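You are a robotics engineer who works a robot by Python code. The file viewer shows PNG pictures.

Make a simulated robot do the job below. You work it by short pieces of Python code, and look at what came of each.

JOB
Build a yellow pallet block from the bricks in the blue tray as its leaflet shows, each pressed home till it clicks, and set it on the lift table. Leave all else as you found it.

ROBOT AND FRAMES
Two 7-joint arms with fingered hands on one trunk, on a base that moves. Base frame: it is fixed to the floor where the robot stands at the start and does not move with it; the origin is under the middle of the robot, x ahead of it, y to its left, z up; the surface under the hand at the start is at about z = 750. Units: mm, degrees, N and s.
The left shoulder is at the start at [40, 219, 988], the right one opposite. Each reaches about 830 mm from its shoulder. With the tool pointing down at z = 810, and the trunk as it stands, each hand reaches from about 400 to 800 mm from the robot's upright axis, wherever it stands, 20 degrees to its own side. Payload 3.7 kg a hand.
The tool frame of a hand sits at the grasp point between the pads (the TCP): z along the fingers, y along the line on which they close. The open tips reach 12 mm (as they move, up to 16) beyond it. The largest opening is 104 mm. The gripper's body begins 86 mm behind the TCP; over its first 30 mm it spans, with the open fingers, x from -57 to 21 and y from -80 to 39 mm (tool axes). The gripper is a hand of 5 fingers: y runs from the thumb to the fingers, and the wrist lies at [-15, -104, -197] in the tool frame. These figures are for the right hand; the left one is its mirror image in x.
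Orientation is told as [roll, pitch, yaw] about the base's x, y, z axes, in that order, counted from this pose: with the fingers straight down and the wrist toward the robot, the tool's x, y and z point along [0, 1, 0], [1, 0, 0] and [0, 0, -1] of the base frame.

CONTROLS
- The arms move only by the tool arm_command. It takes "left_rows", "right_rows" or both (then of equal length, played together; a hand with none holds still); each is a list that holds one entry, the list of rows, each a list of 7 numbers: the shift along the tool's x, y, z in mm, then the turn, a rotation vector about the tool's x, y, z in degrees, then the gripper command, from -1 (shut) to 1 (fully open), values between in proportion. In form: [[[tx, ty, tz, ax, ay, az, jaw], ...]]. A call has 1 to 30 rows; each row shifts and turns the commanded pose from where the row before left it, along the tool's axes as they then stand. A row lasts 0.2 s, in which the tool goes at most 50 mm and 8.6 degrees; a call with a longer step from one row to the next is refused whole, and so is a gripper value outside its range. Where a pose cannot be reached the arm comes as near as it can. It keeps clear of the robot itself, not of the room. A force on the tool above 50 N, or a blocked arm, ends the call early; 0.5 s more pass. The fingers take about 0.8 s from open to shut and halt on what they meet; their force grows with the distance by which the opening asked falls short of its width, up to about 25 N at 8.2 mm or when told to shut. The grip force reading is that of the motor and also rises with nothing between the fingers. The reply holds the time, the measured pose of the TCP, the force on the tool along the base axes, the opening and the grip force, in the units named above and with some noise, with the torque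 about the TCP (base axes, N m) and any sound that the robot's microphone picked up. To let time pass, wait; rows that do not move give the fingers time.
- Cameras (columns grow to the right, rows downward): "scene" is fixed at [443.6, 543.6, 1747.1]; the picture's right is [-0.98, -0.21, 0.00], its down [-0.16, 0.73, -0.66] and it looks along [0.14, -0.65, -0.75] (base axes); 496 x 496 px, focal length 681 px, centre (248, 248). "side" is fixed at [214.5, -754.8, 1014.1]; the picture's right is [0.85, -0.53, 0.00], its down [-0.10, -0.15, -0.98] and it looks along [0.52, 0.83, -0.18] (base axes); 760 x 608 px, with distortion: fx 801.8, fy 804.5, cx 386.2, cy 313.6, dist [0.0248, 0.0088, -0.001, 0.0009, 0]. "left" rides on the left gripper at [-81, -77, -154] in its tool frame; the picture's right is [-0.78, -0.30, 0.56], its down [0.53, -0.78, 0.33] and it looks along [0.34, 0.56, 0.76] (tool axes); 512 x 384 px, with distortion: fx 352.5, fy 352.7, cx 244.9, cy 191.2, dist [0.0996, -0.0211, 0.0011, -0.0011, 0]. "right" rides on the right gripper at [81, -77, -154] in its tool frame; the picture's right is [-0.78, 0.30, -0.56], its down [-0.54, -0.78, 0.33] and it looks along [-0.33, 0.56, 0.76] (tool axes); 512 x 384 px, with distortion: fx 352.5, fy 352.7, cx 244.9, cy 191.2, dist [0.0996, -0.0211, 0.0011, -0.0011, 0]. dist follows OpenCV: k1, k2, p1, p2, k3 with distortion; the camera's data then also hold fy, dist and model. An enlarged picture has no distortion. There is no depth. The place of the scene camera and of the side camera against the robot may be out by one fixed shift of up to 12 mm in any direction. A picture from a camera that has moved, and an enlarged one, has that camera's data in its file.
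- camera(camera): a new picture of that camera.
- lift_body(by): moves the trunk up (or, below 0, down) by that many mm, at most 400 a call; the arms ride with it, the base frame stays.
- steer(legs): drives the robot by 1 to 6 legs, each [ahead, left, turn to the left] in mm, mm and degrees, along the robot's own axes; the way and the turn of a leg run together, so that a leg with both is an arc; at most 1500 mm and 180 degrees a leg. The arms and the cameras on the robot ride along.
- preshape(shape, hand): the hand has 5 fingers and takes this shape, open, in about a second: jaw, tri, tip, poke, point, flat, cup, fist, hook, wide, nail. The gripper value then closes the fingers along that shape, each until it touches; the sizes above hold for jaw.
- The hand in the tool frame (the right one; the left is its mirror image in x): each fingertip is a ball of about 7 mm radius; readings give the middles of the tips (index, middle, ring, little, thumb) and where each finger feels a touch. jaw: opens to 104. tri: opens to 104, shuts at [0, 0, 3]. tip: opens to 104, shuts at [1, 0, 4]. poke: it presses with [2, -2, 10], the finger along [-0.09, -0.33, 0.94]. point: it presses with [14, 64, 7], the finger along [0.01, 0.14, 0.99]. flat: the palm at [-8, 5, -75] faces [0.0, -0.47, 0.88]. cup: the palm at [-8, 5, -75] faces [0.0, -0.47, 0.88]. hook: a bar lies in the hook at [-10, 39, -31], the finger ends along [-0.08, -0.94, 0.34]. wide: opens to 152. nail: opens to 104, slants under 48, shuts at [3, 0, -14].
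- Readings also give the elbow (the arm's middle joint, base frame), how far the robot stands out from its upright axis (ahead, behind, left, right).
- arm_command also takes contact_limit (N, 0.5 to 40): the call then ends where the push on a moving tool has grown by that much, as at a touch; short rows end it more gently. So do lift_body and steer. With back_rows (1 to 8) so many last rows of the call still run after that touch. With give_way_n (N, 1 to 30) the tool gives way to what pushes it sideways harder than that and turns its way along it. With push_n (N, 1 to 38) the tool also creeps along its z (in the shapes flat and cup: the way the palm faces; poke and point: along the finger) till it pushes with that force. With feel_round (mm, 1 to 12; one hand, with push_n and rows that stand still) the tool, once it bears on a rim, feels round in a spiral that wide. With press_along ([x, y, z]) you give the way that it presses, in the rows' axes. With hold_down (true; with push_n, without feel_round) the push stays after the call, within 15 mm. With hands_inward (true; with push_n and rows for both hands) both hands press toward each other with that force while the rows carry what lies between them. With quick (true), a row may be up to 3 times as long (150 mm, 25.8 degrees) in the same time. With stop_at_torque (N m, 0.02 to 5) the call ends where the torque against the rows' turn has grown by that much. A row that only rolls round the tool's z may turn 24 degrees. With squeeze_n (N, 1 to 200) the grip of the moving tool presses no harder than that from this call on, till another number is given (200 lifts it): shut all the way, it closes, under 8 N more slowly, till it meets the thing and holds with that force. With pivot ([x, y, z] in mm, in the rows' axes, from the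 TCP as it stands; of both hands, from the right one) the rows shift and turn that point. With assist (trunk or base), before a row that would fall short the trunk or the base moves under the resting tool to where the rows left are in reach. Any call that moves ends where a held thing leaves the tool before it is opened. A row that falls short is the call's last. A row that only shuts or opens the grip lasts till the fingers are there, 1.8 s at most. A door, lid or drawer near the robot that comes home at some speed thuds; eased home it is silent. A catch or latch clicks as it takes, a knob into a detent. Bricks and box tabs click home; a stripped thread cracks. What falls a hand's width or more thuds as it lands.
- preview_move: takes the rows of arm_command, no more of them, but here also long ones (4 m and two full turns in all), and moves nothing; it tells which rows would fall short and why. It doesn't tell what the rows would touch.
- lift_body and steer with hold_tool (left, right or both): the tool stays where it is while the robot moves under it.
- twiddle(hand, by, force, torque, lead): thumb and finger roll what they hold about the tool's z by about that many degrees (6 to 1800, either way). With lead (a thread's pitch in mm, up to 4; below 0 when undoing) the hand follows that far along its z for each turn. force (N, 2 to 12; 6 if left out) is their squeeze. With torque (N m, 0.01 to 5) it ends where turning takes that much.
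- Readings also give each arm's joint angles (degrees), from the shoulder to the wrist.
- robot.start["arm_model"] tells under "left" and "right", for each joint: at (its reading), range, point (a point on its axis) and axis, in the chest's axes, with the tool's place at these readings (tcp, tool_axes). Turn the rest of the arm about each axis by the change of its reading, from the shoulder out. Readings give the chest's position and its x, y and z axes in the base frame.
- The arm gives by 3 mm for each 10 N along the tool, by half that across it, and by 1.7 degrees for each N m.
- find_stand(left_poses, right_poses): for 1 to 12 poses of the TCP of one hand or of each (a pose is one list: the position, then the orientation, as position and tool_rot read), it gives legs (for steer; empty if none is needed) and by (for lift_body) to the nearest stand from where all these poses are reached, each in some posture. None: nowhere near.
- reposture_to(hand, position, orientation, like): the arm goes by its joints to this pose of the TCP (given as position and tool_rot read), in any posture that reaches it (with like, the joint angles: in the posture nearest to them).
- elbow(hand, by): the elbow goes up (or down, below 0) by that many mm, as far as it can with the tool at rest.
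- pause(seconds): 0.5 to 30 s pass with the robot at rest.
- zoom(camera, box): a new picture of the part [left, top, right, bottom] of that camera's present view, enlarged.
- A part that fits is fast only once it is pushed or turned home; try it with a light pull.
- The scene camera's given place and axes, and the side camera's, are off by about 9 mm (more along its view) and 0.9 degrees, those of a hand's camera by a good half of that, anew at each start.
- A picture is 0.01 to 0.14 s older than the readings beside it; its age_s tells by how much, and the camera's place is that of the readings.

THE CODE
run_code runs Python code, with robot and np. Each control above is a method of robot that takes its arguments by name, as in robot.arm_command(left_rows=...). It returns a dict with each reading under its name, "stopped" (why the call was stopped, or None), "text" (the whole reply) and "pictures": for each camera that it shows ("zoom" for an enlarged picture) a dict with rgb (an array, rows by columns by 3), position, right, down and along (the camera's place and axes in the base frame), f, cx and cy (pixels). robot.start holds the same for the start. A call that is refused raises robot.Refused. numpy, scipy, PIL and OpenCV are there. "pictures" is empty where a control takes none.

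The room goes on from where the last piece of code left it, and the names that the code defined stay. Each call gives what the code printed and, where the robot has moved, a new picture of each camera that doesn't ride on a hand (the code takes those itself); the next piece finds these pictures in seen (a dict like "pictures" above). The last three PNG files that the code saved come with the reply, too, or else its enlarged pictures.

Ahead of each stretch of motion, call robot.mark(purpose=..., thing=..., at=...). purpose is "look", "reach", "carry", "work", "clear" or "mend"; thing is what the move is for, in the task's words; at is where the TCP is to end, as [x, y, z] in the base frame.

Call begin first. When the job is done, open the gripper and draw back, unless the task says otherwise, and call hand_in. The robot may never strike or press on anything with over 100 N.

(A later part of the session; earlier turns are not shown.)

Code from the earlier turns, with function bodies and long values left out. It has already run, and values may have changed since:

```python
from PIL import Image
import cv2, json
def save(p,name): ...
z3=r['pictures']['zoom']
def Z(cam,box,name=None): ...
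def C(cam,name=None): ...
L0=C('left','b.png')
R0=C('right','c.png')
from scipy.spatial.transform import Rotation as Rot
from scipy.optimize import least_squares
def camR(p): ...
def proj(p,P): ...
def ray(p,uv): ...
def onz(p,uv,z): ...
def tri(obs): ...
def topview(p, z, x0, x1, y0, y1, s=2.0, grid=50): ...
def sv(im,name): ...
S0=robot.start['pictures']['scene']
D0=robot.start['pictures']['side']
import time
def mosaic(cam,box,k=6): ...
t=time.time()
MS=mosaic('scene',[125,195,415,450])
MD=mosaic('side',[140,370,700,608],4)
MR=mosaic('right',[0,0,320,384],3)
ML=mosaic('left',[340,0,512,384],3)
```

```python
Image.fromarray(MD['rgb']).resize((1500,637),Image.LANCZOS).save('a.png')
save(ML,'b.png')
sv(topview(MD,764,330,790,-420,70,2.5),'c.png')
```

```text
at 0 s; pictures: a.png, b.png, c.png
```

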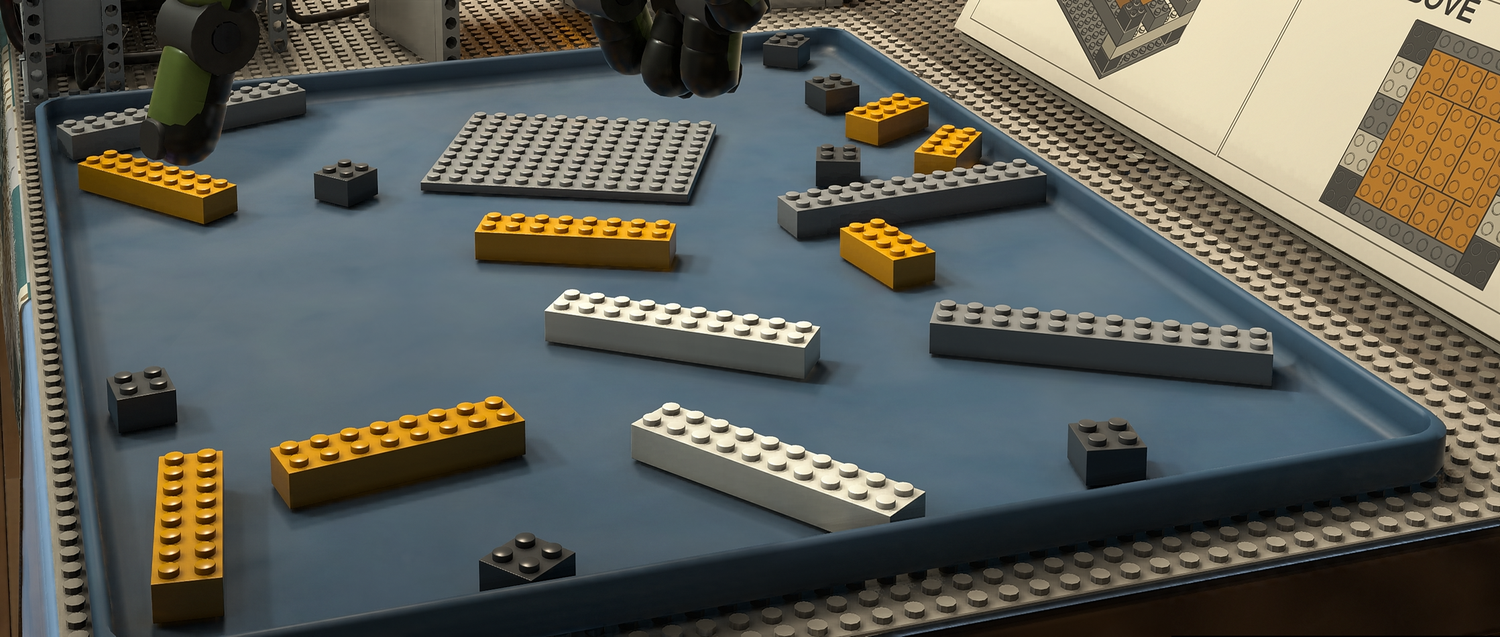

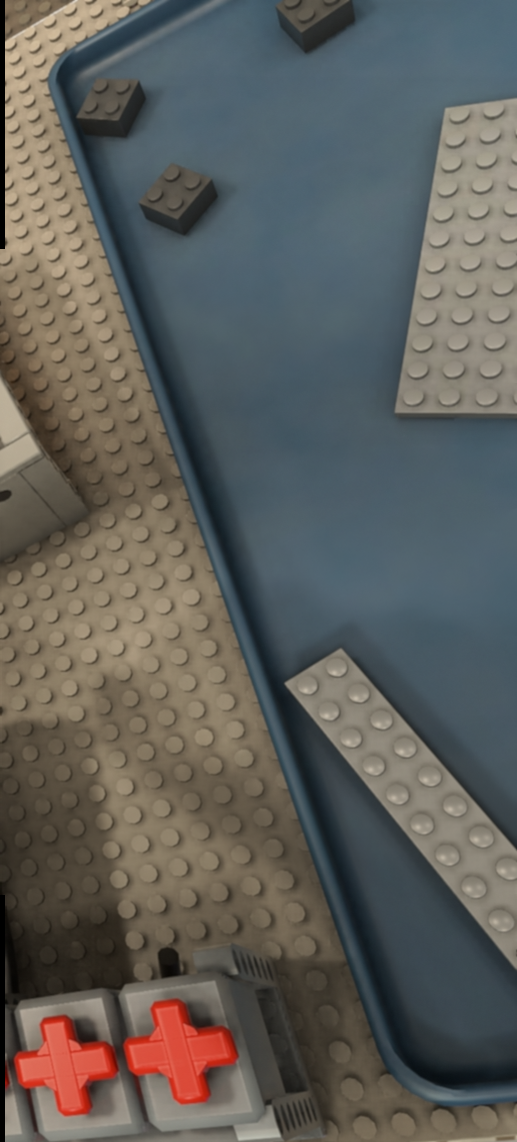

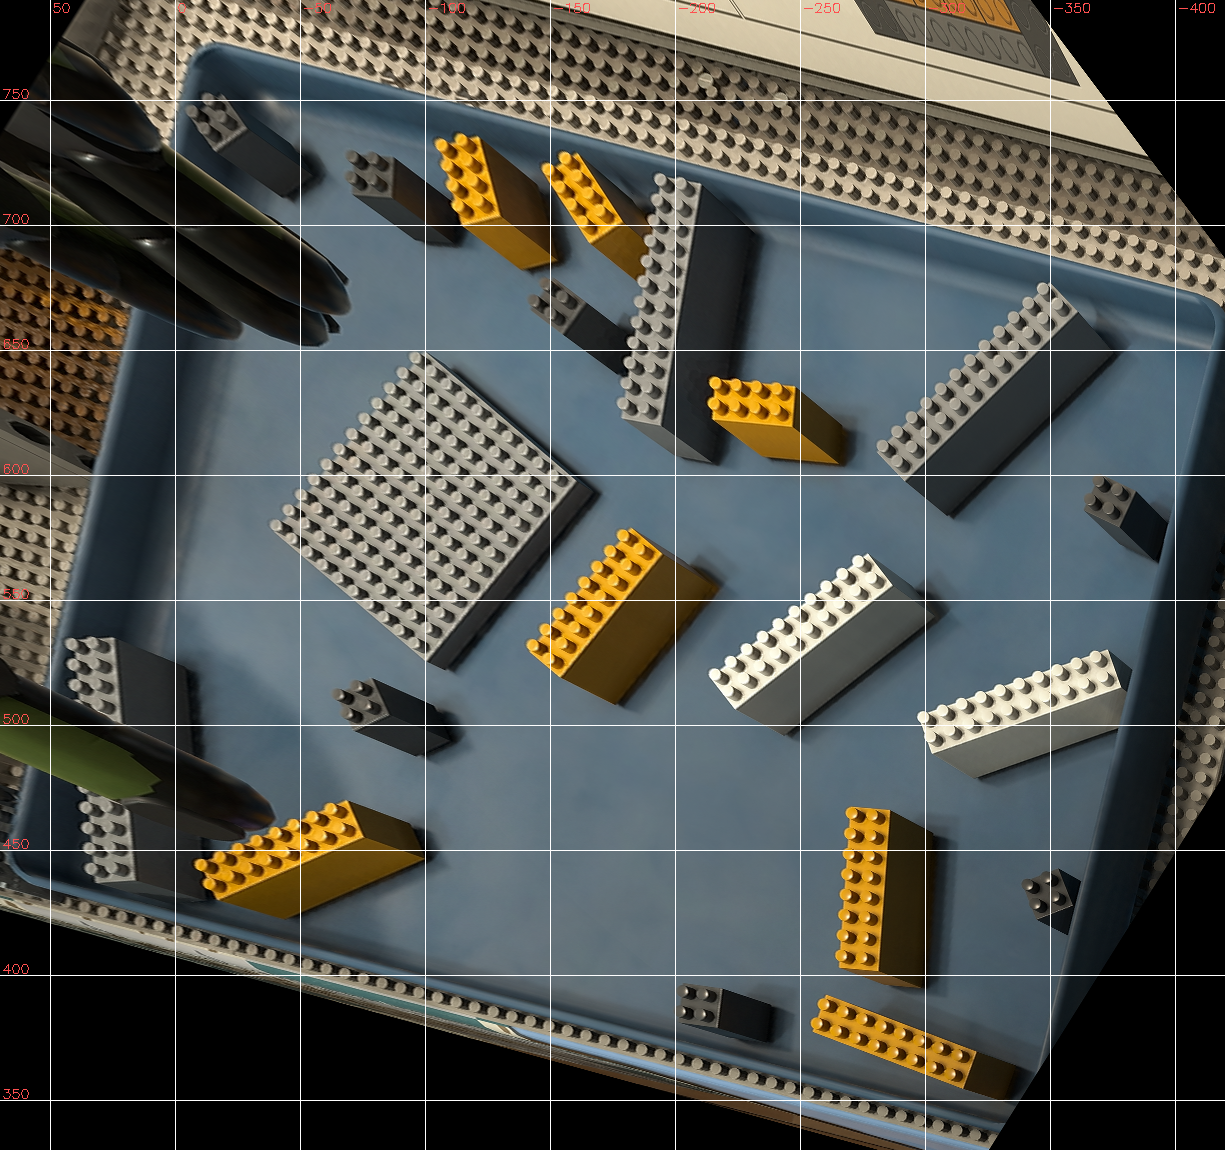

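```python
lib=r'''
from scipy.ndimage import map_coordinates, gaussian_filter
SR,SH=2.4,1.7
def Rz(a): return Rot.from_euler('z',a,degrees=True).as_matrix()
def mkT(R,t):
    T=np.eye(4); T[:3,:3]=R; T[:3,3]=t; return T
def Txy(x,y,z,a): return mkT(Rz(a),[x,y,z])
def ap(T,P): return np.asarray(P,float)@T[:3,:3].T+T[:3,3]
inv=np.linalg.inv
def dT(v): return mkT(Rot.from_rotvec(np.radians(v[3:6])).as_matrix(),v[:3])
def yawof(T): return np.degrees(np.arctan2(T[1,0],T[0,0]))
def studs(dim):
    n,m,H=dim
    return np.array([[(i-(n-1)/2)*8,(j-(m-1)/2)*8] for i in range(n) for j in range(m)])
def samples(dim,c,step=1.0,ns=14,use_studs=True):
    # c: camera position in the brick frame; returns points,tangents,kind
    n,m,H=dim; a,b=4*n-0.1,4*m-0.1
    cs=[(-a,-b),(a,-b),(a,b),(-a,b)]
    vis=[c[1]<-b,c[0]>a,c[1]>b,c[0]<-a]
    P=[];Tn=[];K=[]
    def seg(p,q,k):
        p=np.array(p,float);q=np.array(q,float);L=np.linalg.norm(q-p);N=max(2,int(L/step))
        for t in (np.arange(N)+0.5)/N:
            if min(t,1-t)*L<0.6: continue
            P.append(p+t*(q-p));Tn.append((q-p)/L);K.append(k)
    for i in range(4):
        p,q=cs[i],cs[(i+1)%4]
        seg((*p,H),(*q,H),0)
        if vis[i]: seg((*p,0),(*q,0),1)
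        if vis[i] or vis[i-1]: seg((*p,0),(*p,H),2)
    if use_studs:
        for s in studs(dim):
            a0=np.arctan2(c[1]-s[1],c[0]-s[0])
            for t in a0+np.arange(ns)*2*np.pi/ns:
                P.append([s[0]+SR*np.cos(t),s[1]+SR*np.sin(t),H+SH]);Tn.append([-np.sin(t),np.cos(t),0]);K.append(3 if np.cos(t-a0)>0 else 4)
    return np.array(P),np.array(Tn),np.array(K)
def occluded(Pw,cw,objs):
    occ=np.zeros(len(Pw),bool)
    for dim,T in objs:
        Ti=inv(T);P=ap(Ti,Pw);c=ap(Ti,cw);d=c-P;d/=np.linalg.norm(d,axis=1,keepdims=True)
        n,m,H=dim;lo=np.array([-4*n+0.2,-4*m+0.2,0.1]);hi=np.array([4*n-0.2,4*m-0.2,H-0.1])
        dd=np.where(np.abs(d)<1e-9,1e-9,d)
        t1=(lo-P)/dd;t2=(hi-P)/dd
        tn=np.minimum(t1,t2).max(1);tf=np.maximum(t1,t2).min(1)
        occ|=(tn<tf)&(tf>0.05)
        for h in np.linspace(H+0.1,H+SH,5):
            t=(h-P[:,2])/dd[:,2];Q=P[:,:2]+d[:,:2]*t[:,None]
            ins=(np.abs(Q[:,0])<4*n)&(np.abs(Q[:,1])<4*m)&(t>0.05)
            r=np.hypot((Q[:,0]+4*n)%8-4,(Q[:,1]+4*m)%8-4)
            occ|=ins&(r<SR+0.15)
    return occ
def prep(p,sig=1.0):
    key='_g%.1f'%sig
    if key not in p:
        im=np.sqrt(np.asarray(p['rgb'],np.float32)+4)
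        im=cv2.GaussianBlur(im,(0,0),sig)
        p[key]=(cv2.Sobel(im,cv2.CV_32F,1,0,ksize=3)/8,cv2.Sobel(im,cv2.CV_32F,0,1,ksize=3)/8)
    return p[key]
def gmag(p,uv,nr,sig=1.0):
    gx,gy=prep(p,sig);sh=uv.shape[:-1]
    u=uv.reshape(-1,2).astype(np.float32);N=len(u);pad=(-N)%1000
    u=np.r_[u,np.zeros((pad,2),np.float32)].reshape(-1,1000,2)
    X=cv2.remap(gx,u,None,cv2.INTER_LINEAR).reshape(-1,3)[:N].reshape(*sh,3)
    Y=cv2.remap(gy,u,None,cv2.INTER_LINEAR).reshape(-1,3)[:N].reshape(*sh,3)
    gn=X*nr[...,0:1]+Y*nr[...,1:2];gt=-X*nr[...,1:2]+Y*nr[...,0:1]
    return np.maximum(np.linalg.norm(gn,axis=-1)-np.linalg.norm(gt,axis=-1),0)
def model2d(p,dim,T,others=(),step=1.0,kinds=(0,1,2,3,4),hide=None):
    c=ap(inv(T),p['position']);P,Tn,K=samples(dim,c,step)
    k=np.isin(K,kinds);P,Tn,K=P[k],Tn[k],K[k]
    Pw=ap(T,P);k=~occluded(Pw,p['position'],[(dim,T)]+list(others))
    if hide is not None: k&=~hide(Pw,p['position'])
    uv=proj(p,Pw);H,W=p['rgb'].shape[:2]
    k&=(uv[:,0]>8)&(uv[:,0]<W-8)&(uv[:,1]>8)&(uv[:,1]<H-8)&((Pw-p['position'])@p['along']>20)
    P,Tn,K,Pw,uv=P[k],Tn[k],K[k],Pw[k],uv[k]
    if len(P)==0: return P,uv,uv,K
    t=proj(p,Pw+0.05*Tn@T[:3,:3].T)-uv;t/=np.linalg.norm(t,axis=1,keepdims=True)
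    return P,uv,np.c_[-t[:,1],t[:,0]],K
def pxmm(p,T): return p['f']/((T[:3,3]-p['position'])@p['along'])
def coarse(p,dim,T,rng=6,arng=6,others=(),astep=1.5,hide=None,zs=(0,)):
    P,uv,nr,K=model2d(p,dim,T,others,step=1.0 if dim[0]<5 else 2.0,kinds=(0,1,2,3),hide=hide)
    if len(P)<15: return T,0
    s=pxmm(p,T);sig=float(np.round(max(1.0,0.25*s),1));best=(-1,None)
    w=np.where(K==3,0.4,1.0)
    g=np.arange(-rng,rng+0.01,0.4);D=np.array([[x,y,0] for x in g for y in g])
    for dz in zs:
      for da in np.arange(-arng,arng+0.01,astep):
        T2=T@Txy(0,0,dz,da);Pw=ap(T2,P);u0=proj(p,Pw)
        Jx=proj(p,Pw+T[:3,0])-u0;Jy=proj(p,Pw+T[:3,1])-u0
        U=u0[None]+D[:,0,None,None]*Jx[None]+D[:,1,None,None]*Jy[None]
        sc=(np.sqrt(gmag(p,U,np.broadcast_to(nr,U.shape),sig))*w).mean(1);i=sc.argmax()
        if sc[i]>best[0]:
            T3=T2.copy();T3[:3,3]+=T[:3,:3]@D[i];best=(sc[i],T3)
    return best[1],best[0]
def matches(p,dim,T,rng=0.6,others=(),kinds=(0,1,2,3,4),hide=None,sig=1.0):
    P,uv,nr,K=model2d(p,dim,T,others,kinds=kinds,hide=hide)
    if len(P)==0: return None
    R=max(2.0,rng*pxmm(p,T));o=np.arange(-R,R+0.01,0.5)
    U=uv[:,None]+o[None,:,None]*nr[:,None]
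    g=gmag(p,U,np.broadcast_to(nr[:,None],U.shape),sig)
    pk=(g[:,1:-1]>=g[:,:-2])&(g[:,1:-1]>=g[:,2:])
    sc=np.where(pk,g[:,1:-1]*np.exp(-0.5*(o[1:-1]/(0.7*R))**2),0);i=sc.argmax(1)+1;r=np.arange(len(P))
    a,b,c=g[r,i-1],g[r,i],g[r,i+1];off=o[i]+0.25*(a-c)/np.minimum(a-2*b+c,-1e-6)
    k=(sc.max(1)>0)&(b>0.06)
    return dict(P=P[k],uv=(uv+off[:,None]*nr)[k],nr=nr[k],w=np.minimum(b[k]/0.3,1.0),K=K[k],n=len(P))
def resid(p,T,m): return ((proj(p,ap(T,m['P']))-m['uv'])*m['nr']).sum(1)
def refine(p,dim,T,dof=(0,1,5),others=(),rngs=(0.8,0.5,0.3),prior=None,hide=None,kinds=(0,1,2,3,4)):
    T0=T.copy();v=np.zeros(6);dof=list(dof);m=None
    for rg in rngs:
        m=matches(p,dim,T0@dT(v),rg,others,hide=hide,kinds=kinds)
        if m is None or len(m['P'])<8: return T,None
        def f(x):
            vv=v.copy();vv[dof]=x;r=resid(p,T0@dT(vv),m)*m['w']
            return r if prior is None else np.r_[r,x/np.array(prior)[dof]]
        v[dof]=least_squares(f,v[dof],loss='soft_l1',f_scale=0.5,diff_step=None).x
    T=T0@dT(v);m['res']=resid(p,T,m);return T,m
def draw(p,objs,crop=True,scale=1,pad=30):
    im=np.asarray(p['rgb']).astype(np.uint8).copy()
    if scale!=1: im=cv2.resize(im,None,fx=scale,fy=scale,interpolation=cv2.INTER_CUBIC)
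    A=[]
    for i,(dim,T) in enumerate(objs):
        P,uv,nr,K=model2d(p,dim,T,[o for j,o in enumerate(objs) if j!=i])
        uv=(uv+0.5)*scale-0.5
        for u in uv: cv2.circle(im,(int(round(u[0]*16)),int(round(u[1]*16))),14,(255,0,255),-1,cv2.LINE_AA,4)
        A+=list(uv)
    if crop and A:
        A=np.array(A);a=np.maximum(A.min(0)-pad,0).astype(int);b=(A.max(0)+pad).astype(int);im=im[a[1]:b[1],a[0]:b[0]]
    return im
'''
exec(lib)
ZF=754.4
init={'P':((12,10,3.2),(595,-86,-41)),'K1':((2,2,9.6),(737,-31,35)),'K2':((2,2,9.6),(716.5,-90,-1)),'K3':((2,2,9.6),(688,-26,15)),'K4':((2,2,9.6),(665,-160,48)),
'K5':((2,2,9.6),(512,-81,20)),'K6':((2,2,9.6),(590,-372,-30)),'K7':((2,2,9.6),(439,-345,25)),'K8':((2,2,9.6),(395,-209,-3)),
'W1':((10,2,9.6),(540,-252,-52)),'W2':((10,2,9.6),(512,-337,-72)),'G1':((12,2,9.6),(667,-200,-10)),'G2':((12,2,9.6),(635,-322,-46)),'G3':((12,2,9.6),(485,22,6)),
'Y1':((8,2,9.6),(551,-172,-41)),'Y2':((8,2,9.6),(440,-274,-5)),'Y3':((8,2,9.6),(381,-285,70)),'Y4':((8,2,9.6),(448,-43,-65)),
'y1':((4,2,9.6),(713,-127,14)),'y2':((4,2,9.6),(706,-171,32)),'y3':((4,2,9.6),(627,-236,85))}
DIM={k:v[0] for k,v in init.items()}
OB={k:Txy(v[1][0],v[1][1],ZF,v[1][2]) for k,v in init.items()}
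fitS={}
for k in OB:
    if k in('G3','Y4'): continue
    T,s=coarse(MS,DIM[k],OB[k],rng=4,arng=9 if k[0] in 'Ky' else 3,astep=3 if k[0]=='K' else 1)
    T,m=refine(MS,DIM[k],T); fitS[k]=(T,m); OB[k]=T
    print(k,T[:3,3],round(yawof(T),1),round(s,2),len(m['P']),m['n'],np.median(np.abs(m['res'])).round(2))
im=draw(MS,[(DIM[k],OB[k]) for k in fitS]); sv(im,'a.png')
```

```text
P [592.15 -85.58 754.4 ] -40.9 0.3 1436 2193 0.77
K1 [736.91 -30.78 754.4 ] 34.9 0.63 128 155 0.51
K2 [716.18 -90.19 754.4 ] -4.2 0.75 144 155 0.53
K3 [687.71 -26.87 754.4 ] 18.8 0.69 141 155 0.53
K4 [ 665.7  -160.77  754.4 ] 52.2 0.72 145 155 0.4
K5 [512.05 -81.13 754.4 ] 23.9 0.68 140 155 0.5
K6 [ 589.95 -373.15  754.4 ] -25.8 0.66 146 155 0.48
K7 [ 437.65 -346.02  754.4 ] 19.9 0.72 142 152 0.42
K8 [ 394.85 -210.08  754.4 ] -7.0 0.6 140 155 0.46
W1 [ 539.93 -252.87  754.4 ] -52.5 0.76 451 571 0.58
W2 [ 512.44 -337.36  754.4 ] -71.0 0.83 419 567 0.43
G1 [ 667.11 -200.82  754.4 ] -10.9 0.64 585 675 0.68
G2 [ 635.94 -322.78  754.4 ] -46.4 0.6 512 673 0.68
Y1 [ 551.16 -172.79  754.4 ] -40.5 0.78 427 467 0.61
Y2 [ 439.76 -275.03  754.4 ] -5.4 0.73 377 458 0.59
Y3 [ 380.44 -285.73  754.4 ] 69.1 0.73 347 464 0.59
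y1 [ 713.94 -127.85  754.4 ] 14.1 1.01 226 259 0.62
y2 [ 707.11 -171.63  754.4 ] 32.3 1.01 236 259 0.47
y3 [ 628.13 -235.9   754.4 ] 84.6 0.99 235 259 0.48
at 0 s; pictures: a.png
```

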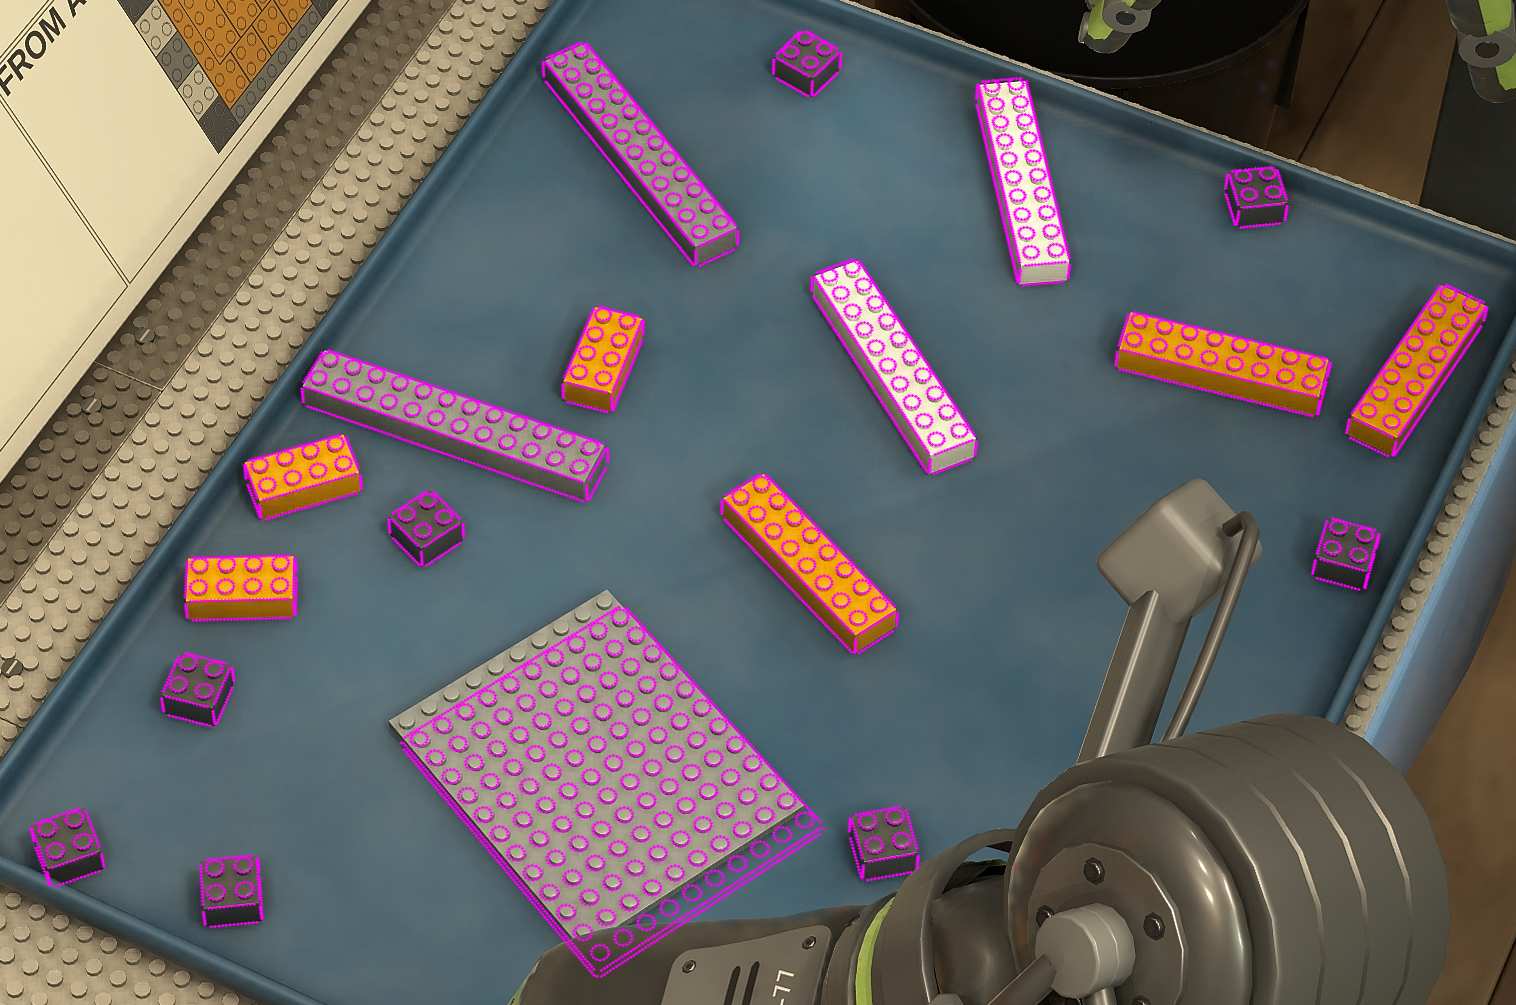

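```python
OB['P']=OB['P']@Txy(8,0,0,0)
OB['P'],m=refine(MS,DIM['P'],OB['P'])
def moved(p,D):
    # D: correction in the camera's own axes
    q=dict(p);T=mkT(camR(p).T,p['position'])@D
    q['position']=T[:3,3];q['right'],q['down'],q['along']=T[:3,0],T[:3,1],T[:3,2];return q
for p in (MS,MD,MR,ML): prep(p,1.0)
views={'S':MS,'D':MD,'R':MR,'L':ML}
vis={'S':[k for k in OB if k not in('G3','Y4')],'D':['P','K1','K2','K5','K6','K8','W1','W2','G1','G2','Y1','Y2','Y3','Y4','y1','y3'],'R':['Y1','W1','W2','Y2','Y3','K7','y3','G1','G2','P'],'L':['K1','K3','P','G3']}
FIT={}
for vn in 'DRL':
    p=views[vn]
    for k in vis[vn]:
        T0=OB[k].copy()
        if vn=='D' and k=='Y4': T0=Txy(448,-43,ZF,-65)
        T,s=coarse(p,DIM[k],T0,rng=7 if k!='P' else 6,arng=3 if k not in('G3','Y4') else 6,astep=1.5)
        T,m=refine(p,DIM[k],T,dof=(0,1,2,5),prior=[5,5,1,1,1,3]);FIT[vn,k]=T
        print(vn,k,T[:3,3]-OB[k][:3,3],round(yawof(T)-yawof(OB[k]),1),round(s,2),len(m['P']),m['n'],np.median(np.abs(m['res'])).round(2))
for vn,n in zip('DRL','abc'):
    im=draw(views[vn],[(DIM[k],FIT[vn,k]) for k in vis[vn]]); sv(im if vn!='D' else cv2.resize(im,None,fx=0.75,fy=0.75,interpolation=cv2.INTER_AREA),n+'.png')
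```

```text
D P [-4.9   0.62  2.59] 0.8 0.53 1947 2133 0.51
D K1 [ 1.93 10.02 -0.17] -0.5 0.51 97 141 0.54
D K2 [ 1.6   8.33 -0.43] 0.0 0.63 98 139 0.46
D K5 [-2.28  9.31 -1.15] 0.5 0.84 119 139 0.33
D K6 [-2.17 -2.77  1.4 ] 0.4 0.79 128 146 0.31
D K8 [-6.44  1.26 -0.5 ] -0.8 0.69 136 146 0.32
D W1 [-3.8   0.16  1.17] 0.7 0.77 489 520 0.42
D W2 [-4.45 -2.67  1.37] 0.3 0.69 449 517 0.46
D G1 [-3.36 -0.48  3.15] 1.4 0.65 505 611 0.35
D G2 [-1.69 -1.    1.85] 0.9 0.62 546 595 0.47
D Y1 [-4.07  1.03  1.55] 0.9 0.72 396 426 0.37
D Y2 [-6.98 -4.72  2.13] 1.1 0.65 352 426 0.26
D Y3 [-7.44 -3.34  0.73] 0.3 0.75 421 457 0.39
D Y4 [ 2.49  1.33 -0.33] -1.6 0.82 376 415 0.35
D y1 [0.93 6.15 1.46] 0.4 0.61 201 231 0.3
D y3 [-0.71  2.42  0.97] 0.2 0.9 219 237 0.39
R Y1 [ 1.61  0.04 -0.52] 0.2 0.88 430 467 0.28
R W1 [ 1.07 -1.43  0.04] 0.2 0.86 490 571 0.33
R W2 [ 0.77 -3.2   0.04] 0.1 0.93 505 571 0.24
R Y2 [-0.22 -2.95 -0.22] 0.3 0.79 433 467 0.17
R Y3 [-1.38 -3.42 -0.53] 0.1 0.74 395 432 0.37
R K7 [-0.14 -4.77 -0.68] 1.5 0.66 142 155 0.32
R y3 [ 2.8  -0.9  -0.28] 0.1 1.09 230 247 0.32
R G1 [ 3.49  0.06 -0.07] 0.4 0.73 513 634 0.32
R G2 [ 1.59 -2.18  1.17] 0.2 0.74 543 669 0.26
R P [ 2.18  1.31 -0.58] 0.2 0.69 316 362 0.4
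L K1 [6.62 2.08 0.96] 0.7 0.22 39 153 0.39
L K3 [-0.72  3.84  0.03] 1.5 0.15 23 155 0.17
L P [ 5.75 -0.37 -5.41] 0.2 0.18 148 351 0.76
L G3 [ 2.61 -3.78  0.09] -1.6 0.35 85 285 0.53
at 0 s; pictures: a.png, b.png, c.png
```

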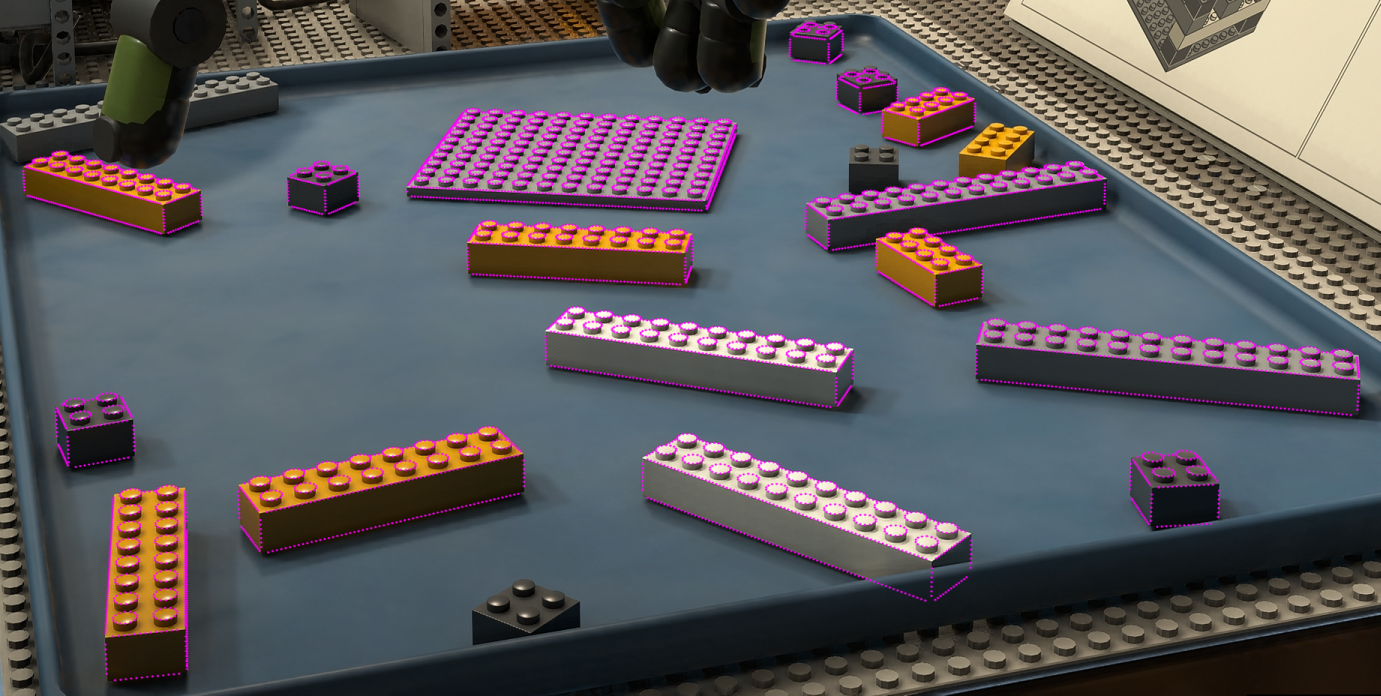

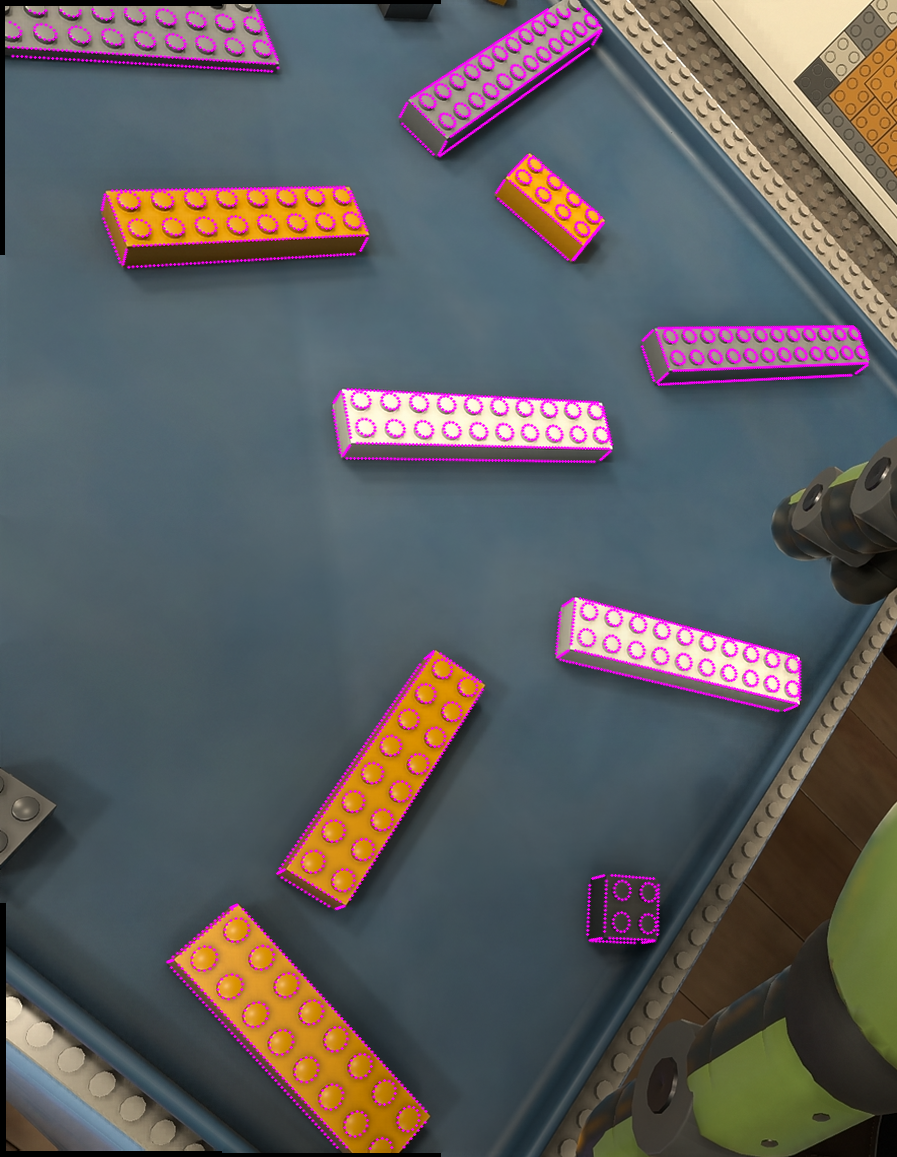

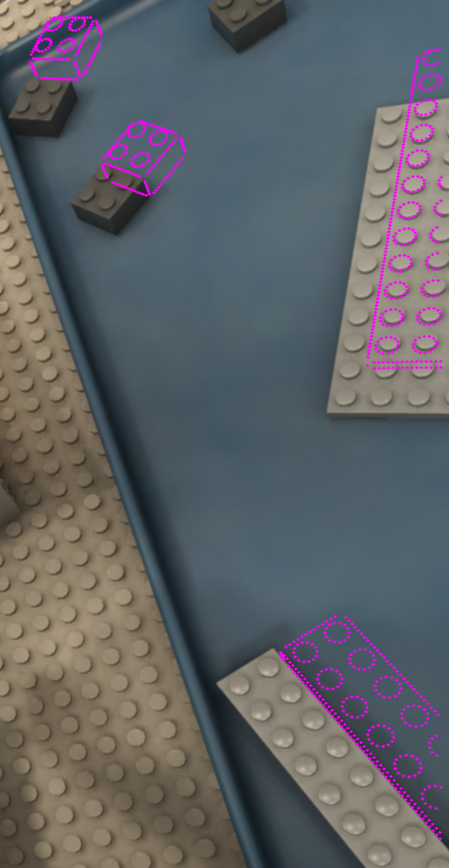

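```python
for k in vis['L']:
    T,s=coarse(ML,DIM[k],Txy(-8,12,0,0)@OB[k],rng=7,arng=3,astep=1.5)
    T,m=refine(ML,DIM[k],T,dof=(0,1,2,5),prior=[5,5,1,1,1,3]);FIT['L',k]=T
    print(k,T[:3,3]-OB[k][:3,3],round(yawof(T)-yawof(OB[k]),1),round(s,2),len(m['P']),m['n'],np.median(np.abs(m['res'])).round(2))
for k in vis['S']: FIT['S',k]=refine(MS,DIM[k],OB[k],dof=(0,1,2,5),prior=[5,5,1,1,1,3])[0]
OB['G3']=Txy(*( -(FIT['L','P'][:2,3]-OB['P'][:2,3])),0,0)@FIT['L','G3']
names=list(OB)
def BA0(M,dims=True):
    x0=np.r_[np.zeros(24),np.ravel([[OB[k][0,3],OB[k][1,3],yawof(OB[k])] for k in names]),OB['P'][2,3],0,0,0,0]
    def unpack(x):
        cams={vn:moved(views[vn],dT(x[6*i:6*i+6])) for i,vn in enumerate('SDRL')}
        ob={k:Txy(x[24+3*i],x[25+3*i],x[-5],x[26+3*i]) for i,k in enumerate(names)}
        return cams,ob
    sg=np.array([7,7,9,.5,.5,.5]*2+[3,3,3,.3,.3,.3]*2)
    def f(x):
        cams,ob=unpack(x);R=[]
        for (vn,k),m in M.items():
            P=m['P'].copy();st=m['K']>=3
            P[st,2]+=x[-4]; bot=m['K']==1; P[bot,2]+=x[-3]
            c=(np.floor((P[st,:2]+4*np.array(DIM[k][:2]))/8)*8+4)-4*np.array(DIM[k][:2]); P[st,:2]+=(P[st,:2]-c)/SR*x[-2]
            h=4*np.array(DIM[k][:2])-0.1; e=(~st)[:,None]&(np.abs(np.abs(P[:,:2])-h)<1e-6); P[:,:2]+=e*np.sign(P[:,:2])*x[-1]
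            r=((proj(cams[vn],ap(ob[k],P))-m['uv'])*m['nr']).sum(1)*m['w']
            R.append(np.sign(r)*np.sqrt(2*(np.sqrt(1+(r/0.6)**2)-1))*0.6)
        return np.r_[np.concatenate(R),x[:24]/sg,x[-4:]/(1 if dims else 1e-3)]
    s=least_squares(f,x0,max_nfev=25);return s.x,unpack(s.x)
M={(vn,k):matches(views[vn],DIM[k],FIT[vn,k],0.5) for vn in 'SDRL' for k in vis[vn]}
t=time.time();x,(cams,ob)=BA0(M);OB.update(ob)
M={(vn,k):matches(cams[vn],DIM[k],OB[k],0.6,others=[(DIM[j],OB[j]) for j in OB if j!=k]) for vn in 'SDRL' for k in vis[vn]}
x,(cams,ob)=BA0(M);OB.update(ob);print(time.time()-t)
print(x[:24].reshape(4,6),x[-5:])
for k in names: print(k,OB[k][:3,3],round(yawof(OB[k]),1),[ (vn,float(np.median(np.abs(resid(cams[vn],OB[k],M[vn,k]))).round(2))) for vn in 'SDRL' if (vn,k) in M])
sv(draw(cams['L'],[(DIM[k],OB[k]) for k in vis['L']]),'a.png')
sv(draw(cams['R'],[(DIM[k],OB[k]) for k in ['Y2']],scale=3),'b.png')
sv(draw(cams['D'],[(DIM[k],OB[k]) for k in ['Y2']],scale=3),'c.png')
```

```text
K1 [  3.    16.36 -11.42] 1.1 0.6 145 155 0.36
K3 [  3.6   15.63 -12.56] 0.9 0.6 135 155 0.34
P [-1.37 15.14 -3.12] 0.5 0.4 300 563 0.37
G3 [-2.23 11.72 -9.86] -1.9 0.62 357 392 0.66
118.59627628326416
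[[ -6.95  10.28 -14.1    0.21   0.19  -0.46]
 [  3.8    2.96  12.95  -0.17  -0.17   0.33]
 [ -6.16  -1.81   1.71   0.03  -0.2   -0.12]
 [  4.28  -4.85  -8.36   0.25  -0.48   0.41]] [750.78  -0.02   0.29  -0.15  -0.06]
P [598.36 -83.37 750.78] -40.6 [('S', 1.01), ('D', 0.4), ('R', 0.56), ('L', 0.69)]
K1 [737.86 -21.57 750.78] 35.2 [('S', 0.43), ('D', 0.48), ('L', 0.4)]
K2 [717.32 -81.83 750.78] -4.1 [('S', 0.39), ('D', 0.35)]
K3 [688.36 -17.93 750.78] 19.3 [('S', 0.5), ('L', 0.47)]
K4 [ 666.89 -153.75  750.78] 52.7 [('S', 0.37)]
K5 [511.49 -74.27 750.78] 24.3 [('S', 0.41), ('D', 0.46)]
K6 [ 591.41 -370.24  750.78] -25.2 [('S', 0.34), ('D', 0.42)]
K7 [ 437.32 -344.13  750.78] 21.2 [('S', 0.29), ('R', 0.5)]
K8 [ 393.36 -206.17  750.78] -7.7 [('S', 0.45), ('D', 0.33)]
W1 [ 540.27 -248.04  750.78] -52.2 [('S', 0.4), ('D', 0.38), ('R', 0.48)]
W2 [ 512.86 -334.06  750.78] -70.8 [('S', 0.31), ('D', 0.38), ('R', 0.38)]
G1 [ 668.9  -194.39  750.78] -10.4 [('S', 0.45), ('D', 0.3), ('R', 0.35)]
G2 [ 637.61 -318.42  750.78] -46.2 [('S', 0.3), ('D', 0.29), ('R', 0.26)]
G3 [482.22  27.7  750.78] 3.8 [('L', 0.72)]
Y1 [ 551.45 -166.91  750.78] -40.2 [('S', 0.41), ('D', 0.26), ('R', 0.42)]
Y2 [ 439.3  -271.88  750.78] -4.9 [('S', 0.36), ('D', 0.37), ('R', 0.46)]
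Y3 [ 379.11 -283.12  750.78] 69.3 [('S', 0.38), ('D', 0.4), ('R', 0.58)]
Y4 [454.28 -41.11 750.78] -67.0 [('D', 0.33)]
y1 [ 715.37 -120.02  750.78] 14.7 [('S', 0.44), ('D', 0.38)]
y2 [ 708.74 -164.45  750.78] 32.9 [('S', 0.43)]
y3 [ 629.36 -230.34  750.78] 84.8 [('S', 0.26), ('D', 0.33), ('R', 0.29)]
at 0 s; pictures: a.png, b.png, c.png
```

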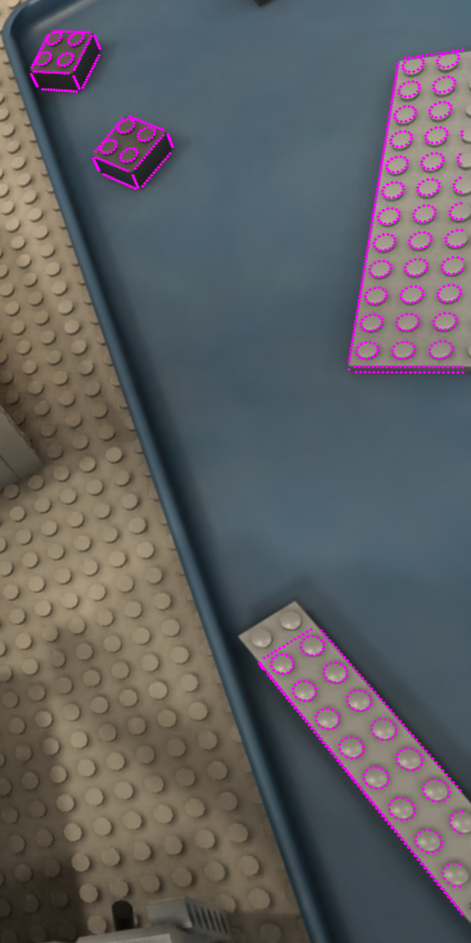

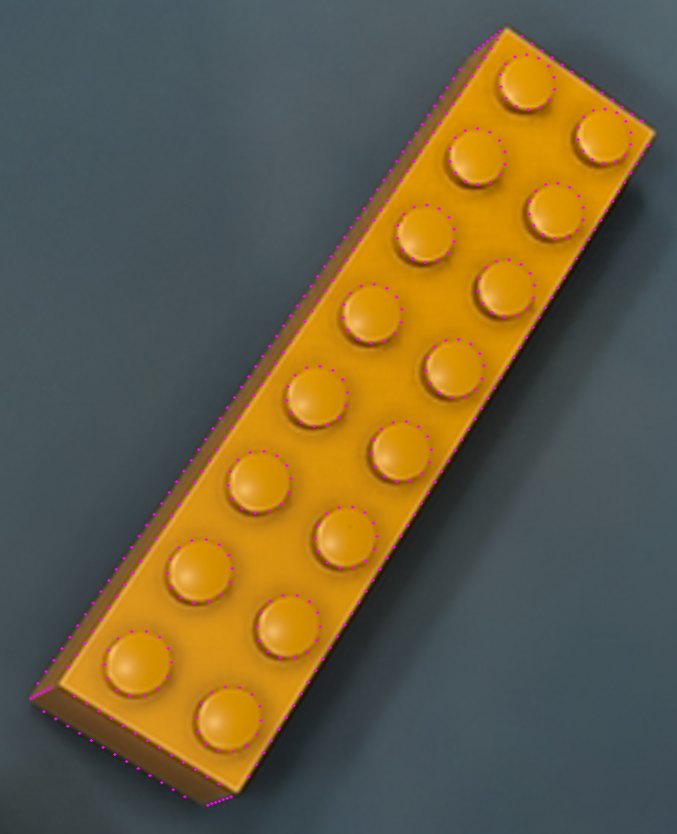

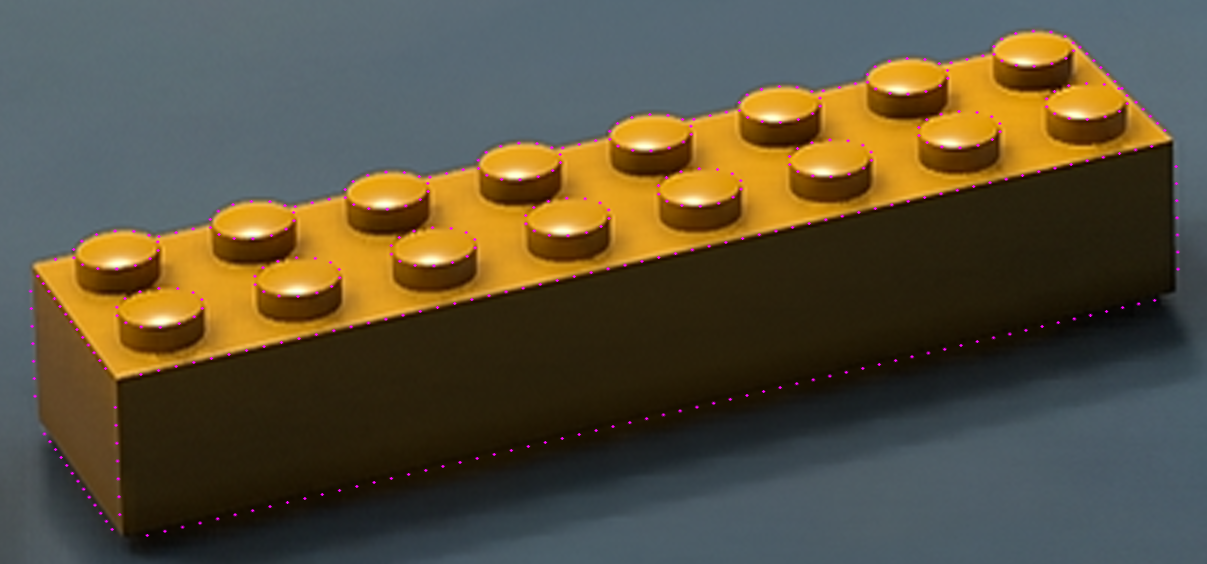

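```python
OB['G3']=OB['G3']@Txy(8,0,0,0)
OB['G3'],m=refine(cams['L'],DIM['G3'],OB['G3']); print(OB['G3'][:3,3],yawof(OB['G3']))
CORR={vn:dT(x[6*i:6*i+6]) for i,vn in enumerate('SDRL')}
ZF=OB['P'][2,3]
sv(topview(cams['S'],ZF+12,330,790,-420,70,2.5),'a.png')
for i in range(4):
    r=robot.camera(camera='right'); p=r['pictures']['right']; print(p['position'],np.round(p['along']*1000,1),[ (k,r[k]) for k in r if k in('right_position','right_tool_rot','time_s')])
print(r.keys()); print(r['text'])
R0m=np.array([[0,1,0],[1,0,0],[0,0,-1]],float).T
def poseT(pos,rot): return mkT(Rot.from_euler('xyz',rot,degrees=True).as_matrix()@R0m,pos)
def rotof(T): return Rot.from_matrix(T[:3,:3]@R0m.T).as_euler('xyz',degrees=True)
def readT(r,h='right'): return poseT(r[h+'_position'],r[h+'_tool_rot'])
def rowto(A,B,g):
    D=inv(A)@B; return [float(v) for v in np.r_[D[:3,3],np.degrees(Rot.from_matrix(D[:3,:3]).as_rotvec()),g]]
A=readT(robot.start)
for nm,pos,yw in [('P49',(598,-83,765),49),('P-41',(598,-83,775),-41),('K1',(738,-22,762),35),('K1',(738,-22,762),-55),('G3',(490,28,762),94),('Y4',(454,-41,762),113),('Y4',(454,-41,762),-67),('Y3',(379,-283,762),69),('Y1',(551,-167,762),-40),('G1',(669,-194,762),80),('K7',(437,-344,762),21),('K8',(393,-206,762),82)]:
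    B=poseT(pos,[0,0,yw]); B1=B.copy(); B1[2,3]+=50
    r=robot.preview_move(right_rows=[[rowto(A,B1,0),rowto(B1,B,0)]]); print(nm,yw,r['text'][:400])
```

```text
[490.17  28.19 750.78] 3.875395470448602
[ 354.1 -229.  1024.8] [ 556.  -334.3 -760.9] []
[ 354.1 -229.  1024.8] [ 556.  -334.3 -760.9] []
[ 354.1 -229.  1024.8] [ 556.  -334.3 -760.9] []
[ 354.1 -229.  1024.8] [ 556.  -334.3 -760.9] []
dict_keys(['stopped', 'text', 'taken', 'pictures'])
taken
P49 49 right hand would fall short: row 1, 2 (row 1: joint 1, 2 at its end (1 is at the shoulder); short by 37.0 mm and 6.0 degrees; another posture of the arm reaches the last pose; with assist the robot looks for a place from which the rows are in reach)
right fingertips at the last pose, as now bent (base frame): [[631.0, -34.0, 764.0], [645.0, -45.0, 763.0], [658.0, -56.0, 767.0], [668.0, -67.0, 786.
P-41 -41 right hand would fall short: row 1, 2 (row 1: joint 1, 2 at its end (1 is at the shoulder); short by 100.0 mm and 15.0 degrees; another posture of the arm reaches the last pose; with assist the robot looks for a place from which the rows are in reach)
right fingertips at the last pose, as now bent (base frame): [[645.0, -115.0, 774.0], [635.0, -129.0, 773.0], [624.0, -142.0, 777.0], [612.0, -152.0
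K1 35 right hand would fall short: row 1, 2 (row 1: joint 1, 2 at its end (1 is at the shoulder); short by 181.0 mm and 15.0 degrees; no clear posture reaches the last pose from here; it does with the base 100.0 mm ahead and 0.0 to the left; it does with the tool turned by [17.0, -25.0, 0.0] degrees about the base axes; with assist the robot looks for a place from which the rows are in reach)
right fing
K1 -55 right hand would fall short: row 1, 2 (row 1: joint 1, 2 at its end (1 is at the shoulder); short by 234.0 mm and 29.0 degrees; no clear posture reaches the last pose from here; it does with the base 200.0 mm ahead and 0.0 to the left; with assist the robot looks for a place from which the rows are in reach)
right fingertips at the last pose, as now bent (base frame): [[776.0, -65.0, 761.0], [763.
G3 94 right hand would fall short: row 1, 2 (row 1: joint 1, 2 at its end (1 is at the shoulder); short by 73.0 mm and 20.0 degrees; another posture of the arm reaches the last pose; with assist the robot looks for a place from which the rows are in reach)
right fingertips at the last pose, as now bent (base frame): [[480.0, 87.0, 761.0], [497.0, 89.0, 760.0], [514.0, 90.0, 764.0], [529.0, 89.0, 783.0],
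Y4 113 right hand would fall short: row 1, 2 (row 1: joint 1, 2 at its end (1 is at the shoulder); short by 29.0 mm and 11.0 degrees; another posture of the arm reaches the last pose; with assist the robot looks for a place from which the rows are in reach)
right fingertips at the last pose, as now bent (base frame): [[426.0, 12.0, 761.0], [441.0, 19.0, 760.0], [457.0, 26.0, 764.0], [471.0, 30.0, 783.0],
Y4 -67 right hand would fall short: row 1, 2 (row 1: joint 1, 2 at its end (1 is at the shoulder); short by 116.0 mm and 28.0 degrees; another posture of the arm reaches the last pose; with assist the robot looks for a place from which the rows are in reach)
right fingertips at the last pose, as now bent (base frame): [[482.0, -91.0, 761.0], [467.0, -98.0, 760.0], [451.0, -105.0, 764.0], [436.0, -109.0, 
Y3 69 every row is in reach
right fingertips at the last pose, as now bent (base frame): [[394.0, -225.0, 761.0], [410.0, -230.0, 760.0], [426.0, -236.0, 764.0], [439.0, -244.0, 783.0], [357.0, -336.0, 762.0]]
Y1 -40 right hand would fall short: row 1, 2 (row 1: joint 1, 2 at its end (1 is at the shoulder); short by 26.0 mm and 5.0 degrees; another posture of the arm reaches the last pose; with assist the robot looks for a place from which the rows are in reach)
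right fingertips at the last pose, as now bent (base frame): [[599.0, -198.0, 761.0], [589.0, -212.0, 760.0], [578.0, -225.0, 764.0], [566.0, -235.0, 
G1 80 right hand would fall short: row 1, 2 (row 1: joint 1, 2 at its end (1 is at the shoulder); short by 62.0 mm and 18.0 degrees; no clear posture reaches the last pose from here; it does with the base 100.0 mm ahead and 0.0 to the left; it does with the tool turned by [-5.0, -30.0, 0.0] degrees about the base axes; with assist the robot looks for a place from which the rows are in reach)
right finge
K7 21 every row is in reach
right fingertips at the last pose, as now bent (base frame): [[488.0, -316.0, 761.0], [495.0, -332.0, 760.0], [501.0, -348.0, 764.0], [505.0, -362.0, 783.0], [381.0, -364.0, 762.0]]
K8 82 every row is in reach
right fingertips at the last pose, as now bent (base frame): [[395.0, -146.0, 761.0], [412.0, -147.0, 760.0], [429.0, -150.0, 764.0], [443.0, -154.0, 783.0], [384.0, -263.0, 762.0]]
at 0 s; pictures: scene, side, a.png
```

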